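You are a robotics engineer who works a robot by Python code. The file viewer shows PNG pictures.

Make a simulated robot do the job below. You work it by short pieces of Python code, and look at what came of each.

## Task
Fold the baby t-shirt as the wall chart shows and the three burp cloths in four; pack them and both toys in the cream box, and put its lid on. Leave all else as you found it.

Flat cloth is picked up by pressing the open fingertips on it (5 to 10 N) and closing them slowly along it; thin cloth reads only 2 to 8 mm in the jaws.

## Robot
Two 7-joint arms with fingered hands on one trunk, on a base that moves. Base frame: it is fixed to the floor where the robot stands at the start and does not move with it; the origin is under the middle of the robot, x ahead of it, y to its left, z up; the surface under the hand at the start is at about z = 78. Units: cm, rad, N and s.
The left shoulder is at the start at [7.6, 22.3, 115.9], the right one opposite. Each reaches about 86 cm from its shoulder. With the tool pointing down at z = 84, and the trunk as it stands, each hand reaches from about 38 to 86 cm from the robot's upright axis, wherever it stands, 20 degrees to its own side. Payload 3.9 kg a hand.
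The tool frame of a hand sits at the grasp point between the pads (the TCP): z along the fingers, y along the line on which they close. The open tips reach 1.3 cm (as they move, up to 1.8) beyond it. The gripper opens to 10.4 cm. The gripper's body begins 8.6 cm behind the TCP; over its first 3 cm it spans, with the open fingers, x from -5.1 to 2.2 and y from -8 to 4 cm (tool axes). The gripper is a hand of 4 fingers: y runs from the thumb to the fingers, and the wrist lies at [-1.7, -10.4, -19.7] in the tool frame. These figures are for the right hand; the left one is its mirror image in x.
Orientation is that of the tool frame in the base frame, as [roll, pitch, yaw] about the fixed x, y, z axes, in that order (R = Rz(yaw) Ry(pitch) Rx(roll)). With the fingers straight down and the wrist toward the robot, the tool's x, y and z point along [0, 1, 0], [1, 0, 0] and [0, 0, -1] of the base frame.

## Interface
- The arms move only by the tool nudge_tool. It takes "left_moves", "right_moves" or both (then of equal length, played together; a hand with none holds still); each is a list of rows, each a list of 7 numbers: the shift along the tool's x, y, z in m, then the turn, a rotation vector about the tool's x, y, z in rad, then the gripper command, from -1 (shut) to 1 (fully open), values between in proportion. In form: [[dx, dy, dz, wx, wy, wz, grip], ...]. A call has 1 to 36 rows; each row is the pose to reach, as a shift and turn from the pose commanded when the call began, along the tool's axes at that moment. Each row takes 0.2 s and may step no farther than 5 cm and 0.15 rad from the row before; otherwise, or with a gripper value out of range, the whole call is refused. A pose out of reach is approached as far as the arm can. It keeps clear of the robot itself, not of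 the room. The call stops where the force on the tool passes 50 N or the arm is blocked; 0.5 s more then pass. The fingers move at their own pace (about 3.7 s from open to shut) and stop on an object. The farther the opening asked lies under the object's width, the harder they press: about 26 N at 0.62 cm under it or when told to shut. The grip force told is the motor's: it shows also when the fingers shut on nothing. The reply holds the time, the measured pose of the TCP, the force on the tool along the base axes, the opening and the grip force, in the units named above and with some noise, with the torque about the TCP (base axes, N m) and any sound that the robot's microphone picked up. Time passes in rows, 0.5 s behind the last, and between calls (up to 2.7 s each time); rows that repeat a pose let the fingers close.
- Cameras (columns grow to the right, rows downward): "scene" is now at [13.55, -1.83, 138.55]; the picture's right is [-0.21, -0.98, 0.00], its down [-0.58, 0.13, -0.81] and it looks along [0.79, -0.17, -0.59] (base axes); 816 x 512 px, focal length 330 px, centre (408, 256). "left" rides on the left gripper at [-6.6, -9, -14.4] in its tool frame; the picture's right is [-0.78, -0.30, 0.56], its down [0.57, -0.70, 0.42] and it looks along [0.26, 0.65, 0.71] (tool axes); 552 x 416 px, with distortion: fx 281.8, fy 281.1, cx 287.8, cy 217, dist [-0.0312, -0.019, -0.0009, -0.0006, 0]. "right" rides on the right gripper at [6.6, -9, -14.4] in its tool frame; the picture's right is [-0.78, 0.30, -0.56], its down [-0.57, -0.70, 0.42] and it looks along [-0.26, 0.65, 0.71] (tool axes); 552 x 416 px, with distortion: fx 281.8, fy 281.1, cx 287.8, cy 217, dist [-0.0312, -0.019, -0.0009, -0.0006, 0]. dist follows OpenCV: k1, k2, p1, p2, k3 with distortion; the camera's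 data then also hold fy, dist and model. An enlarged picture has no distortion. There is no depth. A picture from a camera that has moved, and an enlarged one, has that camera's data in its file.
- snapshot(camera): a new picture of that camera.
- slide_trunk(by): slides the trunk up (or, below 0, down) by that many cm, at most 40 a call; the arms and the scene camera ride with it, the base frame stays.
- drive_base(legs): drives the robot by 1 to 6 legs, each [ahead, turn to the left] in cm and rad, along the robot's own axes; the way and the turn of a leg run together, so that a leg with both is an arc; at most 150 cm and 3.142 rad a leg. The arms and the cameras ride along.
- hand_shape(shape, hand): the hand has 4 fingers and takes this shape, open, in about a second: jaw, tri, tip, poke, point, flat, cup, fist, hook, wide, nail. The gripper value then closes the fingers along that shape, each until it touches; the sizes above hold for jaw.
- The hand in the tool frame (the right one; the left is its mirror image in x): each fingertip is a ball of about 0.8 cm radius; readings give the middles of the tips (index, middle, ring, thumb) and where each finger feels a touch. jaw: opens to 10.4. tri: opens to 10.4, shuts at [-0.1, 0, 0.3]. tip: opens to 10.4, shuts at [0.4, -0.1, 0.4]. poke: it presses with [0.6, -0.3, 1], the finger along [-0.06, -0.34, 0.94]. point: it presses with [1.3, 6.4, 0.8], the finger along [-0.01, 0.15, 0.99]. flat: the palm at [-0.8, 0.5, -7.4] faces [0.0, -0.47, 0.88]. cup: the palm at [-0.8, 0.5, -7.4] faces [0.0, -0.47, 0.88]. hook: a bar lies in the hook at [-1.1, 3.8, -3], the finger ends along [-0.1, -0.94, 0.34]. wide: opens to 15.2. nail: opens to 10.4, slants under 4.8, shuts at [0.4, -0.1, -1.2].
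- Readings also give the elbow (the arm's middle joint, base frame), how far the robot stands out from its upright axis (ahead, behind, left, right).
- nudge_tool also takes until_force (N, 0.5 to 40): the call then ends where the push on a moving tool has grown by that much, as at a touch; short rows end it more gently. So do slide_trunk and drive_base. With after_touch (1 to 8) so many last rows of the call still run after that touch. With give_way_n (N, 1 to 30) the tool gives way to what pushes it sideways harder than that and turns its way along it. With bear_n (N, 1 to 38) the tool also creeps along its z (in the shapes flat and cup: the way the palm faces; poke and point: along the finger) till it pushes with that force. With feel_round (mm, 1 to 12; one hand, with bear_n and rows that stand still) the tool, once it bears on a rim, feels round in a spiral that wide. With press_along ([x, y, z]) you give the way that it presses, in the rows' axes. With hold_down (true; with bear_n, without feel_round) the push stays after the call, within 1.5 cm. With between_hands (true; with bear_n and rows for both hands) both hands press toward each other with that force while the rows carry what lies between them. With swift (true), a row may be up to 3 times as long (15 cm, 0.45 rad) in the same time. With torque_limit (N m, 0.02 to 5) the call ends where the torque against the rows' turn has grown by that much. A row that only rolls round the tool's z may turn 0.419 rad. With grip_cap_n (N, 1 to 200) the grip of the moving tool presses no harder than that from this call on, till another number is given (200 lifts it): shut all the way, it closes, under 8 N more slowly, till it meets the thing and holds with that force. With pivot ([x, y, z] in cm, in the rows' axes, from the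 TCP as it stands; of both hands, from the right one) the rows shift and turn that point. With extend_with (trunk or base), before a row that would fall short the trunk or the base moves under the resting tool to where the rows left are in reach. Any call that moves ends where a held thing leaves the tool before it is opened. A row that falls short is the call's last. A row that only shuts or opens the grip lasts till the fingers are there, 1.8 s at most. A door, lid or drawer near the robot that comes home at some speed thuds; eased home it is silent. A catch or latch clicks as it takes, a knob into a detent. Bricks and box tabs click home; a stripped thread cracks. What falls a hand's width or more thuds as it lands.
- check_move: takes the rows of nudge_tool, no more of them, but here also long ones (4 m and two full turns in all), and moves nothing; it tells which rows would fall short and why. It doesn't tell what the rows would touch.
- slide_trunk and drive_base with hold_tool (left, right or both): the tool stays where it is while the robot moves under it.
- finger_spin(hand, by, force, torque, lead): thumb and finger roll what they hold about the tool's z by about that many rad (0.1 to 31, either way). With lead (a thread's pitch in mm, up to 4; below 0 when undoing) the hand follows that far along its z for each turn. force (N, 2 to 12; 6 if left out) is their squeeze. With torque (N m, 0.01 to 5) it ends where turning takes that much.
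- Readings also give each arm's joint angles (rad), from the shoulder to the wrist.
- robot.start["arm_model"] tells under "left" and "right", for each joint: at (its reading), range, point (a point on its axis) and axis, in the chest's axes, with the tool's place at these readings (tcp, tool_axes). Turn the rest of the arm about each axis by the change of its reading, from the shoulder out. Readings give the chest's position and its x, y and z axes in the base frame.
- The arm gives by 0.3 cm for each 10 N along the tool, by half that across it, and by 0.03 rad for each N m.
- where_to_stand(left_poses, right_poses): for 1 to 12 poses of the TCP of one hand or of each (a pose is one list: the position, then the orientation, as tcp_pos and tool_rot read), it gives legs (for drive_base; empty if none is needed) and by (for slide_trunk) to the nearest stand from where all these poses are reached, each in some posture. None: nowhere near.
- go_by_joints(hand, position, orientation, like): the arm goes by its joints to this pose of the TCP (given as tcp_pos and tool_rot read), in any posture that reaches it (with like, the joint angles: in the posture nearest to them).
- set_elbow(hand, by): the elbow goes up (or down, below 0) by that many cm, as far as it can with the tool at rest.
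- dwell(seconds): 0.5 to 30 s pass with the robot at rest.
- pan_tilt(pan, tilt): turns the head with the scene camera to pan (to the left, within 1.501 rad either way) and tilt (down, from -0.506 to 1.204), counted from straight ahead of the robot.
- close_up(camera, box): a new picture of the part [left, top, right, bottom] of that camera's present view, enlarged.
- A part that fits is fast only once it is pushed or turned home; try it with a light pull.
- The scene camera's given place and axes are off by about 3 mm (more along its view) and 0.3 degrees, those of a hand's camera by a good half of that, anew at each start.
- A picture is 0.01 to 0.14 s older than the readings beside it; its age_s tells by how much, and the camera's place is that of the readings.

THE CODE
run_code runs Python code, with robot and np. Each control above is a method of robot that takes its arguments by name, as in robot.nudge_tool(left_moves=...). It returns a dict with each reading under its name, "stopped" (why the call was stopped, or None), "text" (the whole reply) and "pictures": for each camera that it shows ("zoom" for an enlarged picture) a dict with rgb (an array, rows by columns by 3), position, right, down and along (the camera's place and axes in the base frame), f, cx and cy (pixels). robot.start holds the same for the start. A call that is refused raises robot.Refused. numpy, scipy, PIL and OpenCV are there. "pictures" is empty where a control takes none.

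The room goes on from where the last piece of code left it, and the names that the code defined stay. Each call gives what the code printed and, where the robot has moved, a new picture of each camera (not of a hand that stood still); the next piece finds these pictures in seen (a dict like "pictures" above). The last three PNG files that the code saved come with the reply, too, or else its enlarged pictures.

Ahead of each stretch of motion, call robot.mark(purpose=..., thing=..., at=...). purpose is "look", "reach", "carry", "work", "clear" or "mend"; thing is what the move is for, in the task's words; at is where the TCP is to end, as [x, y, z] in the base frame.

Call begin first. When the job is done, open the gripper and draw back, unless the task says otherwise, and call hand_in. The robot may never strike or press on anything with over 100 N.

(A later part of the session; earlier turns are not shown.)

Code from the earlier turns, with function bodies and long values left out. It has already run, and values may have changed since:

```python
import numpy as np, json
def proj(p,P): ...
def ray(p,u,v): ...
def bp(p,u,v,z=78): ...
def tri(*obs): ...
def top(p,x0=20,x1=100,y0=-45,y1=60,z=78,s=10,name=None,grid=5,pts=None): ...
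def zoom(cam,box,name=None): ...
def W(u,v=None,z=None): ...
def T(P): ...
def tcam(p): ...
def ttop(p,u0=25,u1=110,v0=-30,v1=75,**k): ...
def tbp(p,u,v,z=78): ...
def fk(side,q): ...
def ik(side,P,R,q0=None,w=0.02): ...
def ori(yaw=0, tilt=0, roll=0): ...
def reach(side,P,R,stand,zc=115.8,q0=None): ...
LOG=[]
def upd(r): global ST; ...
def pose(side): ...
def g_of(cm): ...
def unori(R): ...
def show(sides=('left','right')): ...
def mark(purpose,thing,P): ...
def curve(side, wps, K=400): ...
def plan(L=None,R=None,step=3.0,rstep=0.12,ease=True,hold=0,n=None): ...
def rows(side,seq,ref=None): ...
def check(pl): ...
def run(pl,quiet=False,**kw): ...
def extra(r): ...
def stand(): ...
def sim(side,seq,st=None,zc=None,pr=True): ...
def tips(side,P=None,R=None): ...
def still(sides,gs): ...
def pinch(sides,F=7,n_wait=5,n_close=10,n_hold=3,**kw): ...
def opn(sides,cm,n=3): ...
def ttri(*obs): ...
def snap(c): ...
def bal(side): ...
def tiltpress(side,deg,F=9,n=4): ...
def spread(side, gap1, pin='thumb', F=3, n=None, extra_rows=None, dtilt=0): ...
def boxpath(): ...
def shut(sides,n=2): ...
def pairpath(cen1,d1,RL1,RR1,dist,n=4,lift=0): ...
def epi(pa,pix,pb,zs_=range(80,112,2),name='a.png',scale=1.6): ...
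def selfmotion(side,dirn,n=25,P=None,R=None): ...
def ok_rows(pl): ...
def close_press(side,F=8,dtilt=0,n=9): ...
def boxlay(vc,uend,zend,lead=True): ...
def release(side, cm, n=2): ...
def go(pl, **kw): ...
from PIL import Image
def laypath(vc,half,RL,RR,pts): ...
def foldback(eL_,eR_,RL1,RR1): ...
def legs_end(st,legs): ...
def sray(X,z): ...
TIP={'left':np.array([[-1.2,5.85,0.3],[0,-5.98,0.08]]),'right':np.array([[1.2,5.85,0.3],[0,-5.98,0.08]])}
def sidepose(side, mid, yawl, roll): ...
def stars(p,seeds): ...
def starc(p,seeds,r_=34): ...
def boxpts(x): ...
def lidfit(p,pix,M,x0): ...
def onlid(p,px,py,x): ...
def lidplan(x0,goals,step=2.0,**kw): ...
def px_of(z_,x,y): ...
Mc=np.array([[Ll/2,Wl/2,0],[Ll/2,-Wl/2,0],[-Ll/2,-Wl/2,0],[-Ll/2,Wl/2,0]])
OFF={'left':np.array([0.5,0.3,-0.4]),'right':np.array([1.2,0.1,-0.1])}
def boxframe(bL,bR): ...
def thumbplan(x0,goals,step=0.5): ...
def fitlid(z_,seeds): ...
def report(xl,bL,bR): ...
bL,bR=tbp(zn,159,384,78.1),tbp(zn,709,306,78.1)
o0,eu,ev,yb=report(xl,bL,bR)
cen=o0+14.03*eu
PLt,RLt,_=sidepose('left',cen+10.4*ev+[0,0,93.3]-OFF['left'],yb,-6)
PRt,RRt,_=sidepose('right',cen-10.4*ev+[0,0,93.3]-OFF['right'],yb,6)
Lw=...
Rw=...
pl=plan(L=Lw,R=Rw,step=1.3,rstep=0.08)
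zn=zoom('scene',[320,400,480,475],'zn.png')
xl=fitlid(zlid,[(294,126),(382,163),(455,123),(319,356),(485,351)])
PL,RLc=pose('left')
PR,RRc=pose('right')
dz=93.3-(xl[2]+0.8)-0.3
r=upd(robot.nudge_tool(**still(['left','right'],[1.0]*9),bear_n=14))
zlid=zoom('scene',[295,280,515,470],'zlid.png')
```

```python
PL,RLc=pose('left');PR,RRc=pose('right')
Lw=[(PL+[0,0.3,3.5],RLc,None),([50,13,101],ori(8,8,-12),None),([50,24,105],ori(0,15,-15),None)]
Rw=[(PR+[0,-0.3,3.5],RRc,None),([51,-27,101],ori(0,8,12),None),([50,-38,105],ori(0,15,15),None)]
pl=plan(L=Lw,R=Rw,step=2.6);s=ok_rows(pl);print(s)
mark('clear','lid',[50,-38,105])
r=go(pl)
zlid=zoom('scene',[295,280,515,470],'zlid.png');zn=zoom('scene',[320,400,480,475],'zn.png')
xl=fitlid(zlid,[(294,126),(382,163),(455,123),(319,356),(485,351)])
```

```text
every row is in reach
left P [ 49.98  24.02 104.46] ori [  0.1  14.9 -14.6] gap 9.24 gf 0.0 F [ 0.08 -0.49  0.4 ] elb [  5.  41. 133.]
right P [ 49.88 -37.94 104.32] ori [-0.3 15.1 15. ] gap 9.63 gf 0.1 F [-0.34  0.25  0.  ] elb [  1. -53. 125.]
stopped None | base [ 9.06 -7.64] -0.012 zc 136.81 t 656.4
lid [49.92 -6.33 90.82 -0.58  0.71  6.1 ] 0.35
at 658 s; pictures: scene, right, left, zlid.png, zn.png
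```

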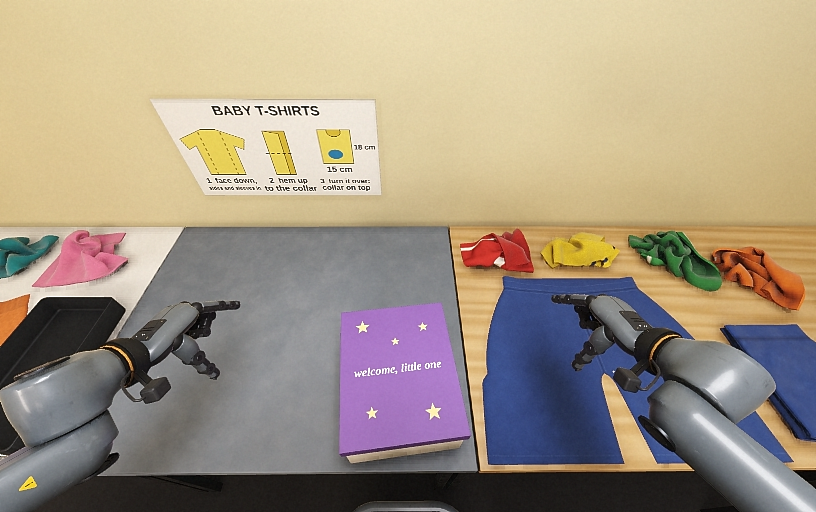

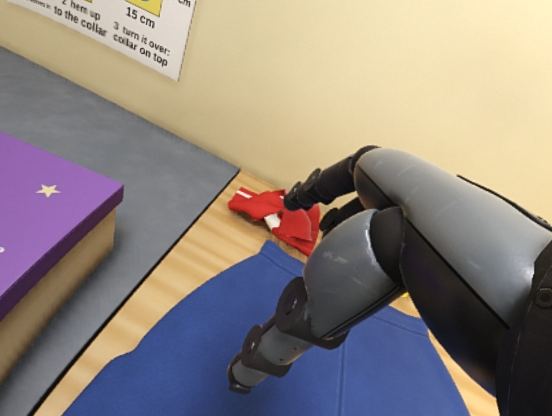

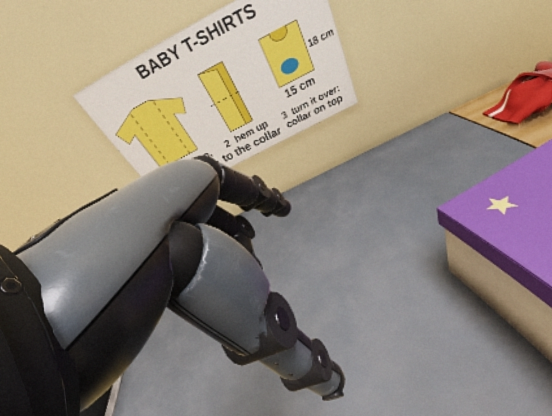

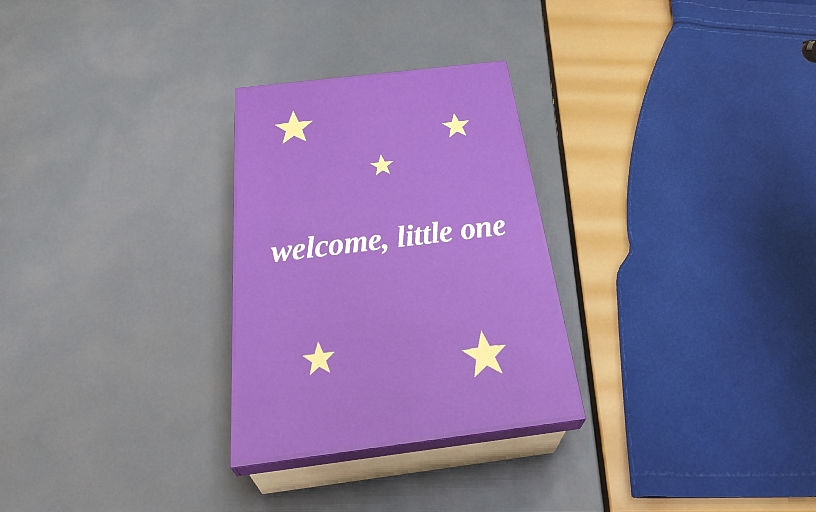

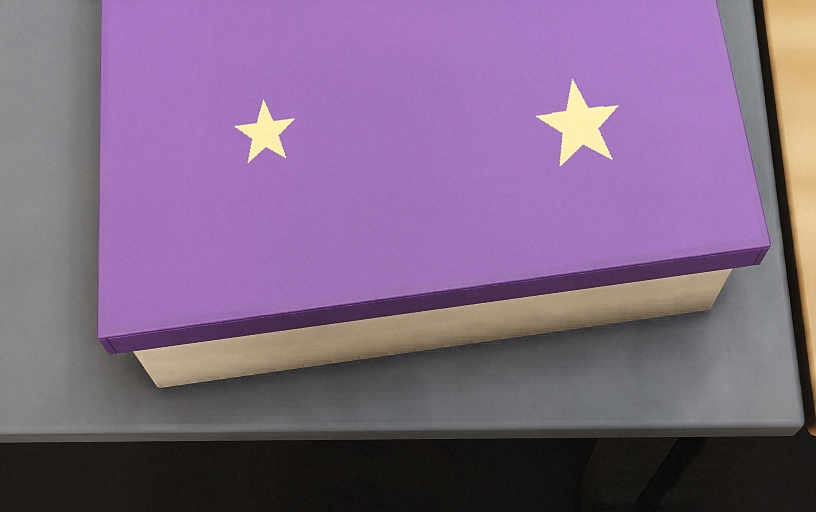

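```python
zl=zoom('left',[410,130,552,380],'zl.png');zr=zoom('right',[0,150,160,400],'zr.png')
zlid=zoom('scene',[295,280,515,470])
x,e=lidfit(zlid,[(235,88),(506,61),(586,418.5),(231,468)],Mc,[50,-6,90.5,0,0,6]);print('corner fit',x.round(2),round(e,2))
bL,bR=tbp(zn,160,388,78.1),tbp(zn,709,310,78.1);o0,eu,ev,yb=report(x,bL,bR)
ps=snap('scene');p0=robot.start['pictures']['scene']
ttop(p0,30,110,-80,110,s=5,name='t0.png',z=78);ttop(ps,30,110,-80,110,s=5,name='t1.png',z=78)
Image.fromarray(np.vstack([np.array(Image.open('t0.png')),np.array(Image.open('t1.png'))])).save('cmp.png')
Image.fromarray(zl['rgb']).save('zl.png');Image.fromarray(zr['rgb']).save('zr.png')
```

```text
corner fit [50.03 -6.34 90.68  0.49  0.28  6.34] 0.83
box [34.8  3.5 78.1] [ 37.3  -19.11  78.1 ] W 22.75 yaw 6.31
skirt bottom corners in box frame FL FR NR NL
 [[ 28.62  11.91  87.84]
 [ 28.63 -12.01  87.64]
 [ -0.54 -12.02  87.78]
 [ -0.55  11.9   87.99]]
left [[9.18, 28.67, 14.67], [-1.88, 31.13, 11.47]]
right [[3.19, -30.72, 15.35], [-8.24, -30.59, 12.12]]
at 661 s; pictures: cmp.png, zl.png, zr.png
```

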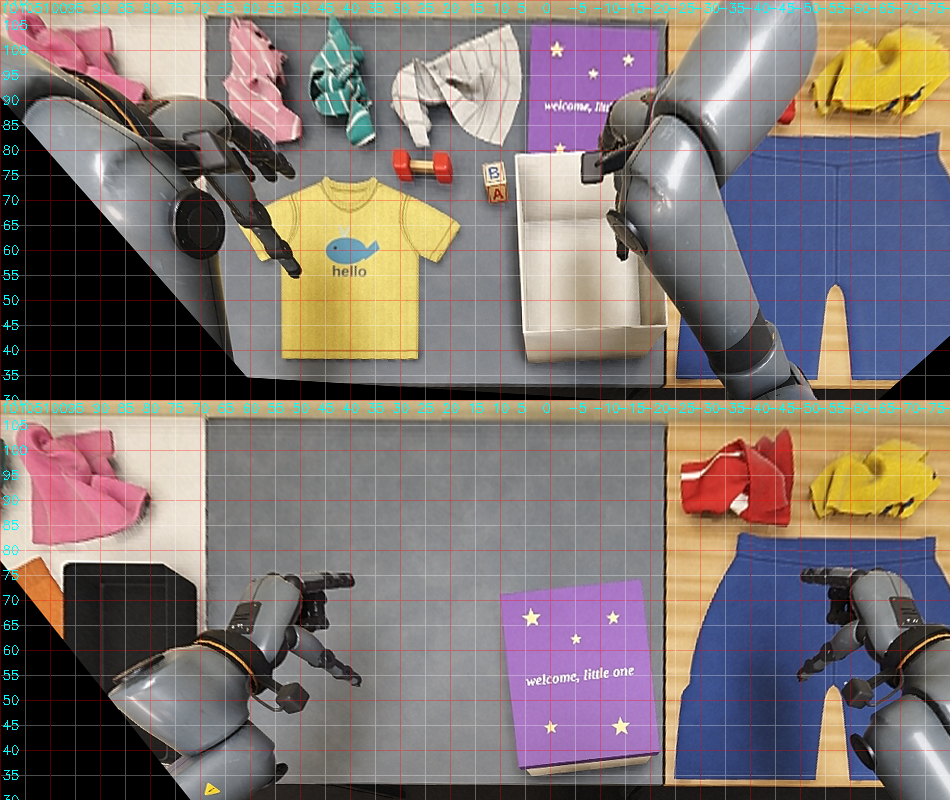

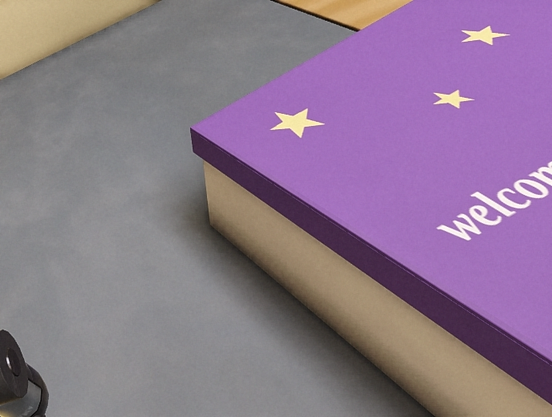

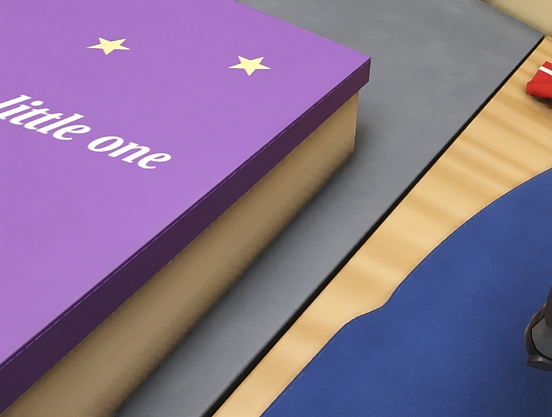

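Request:
hand_in()

```text
Handed in.
```

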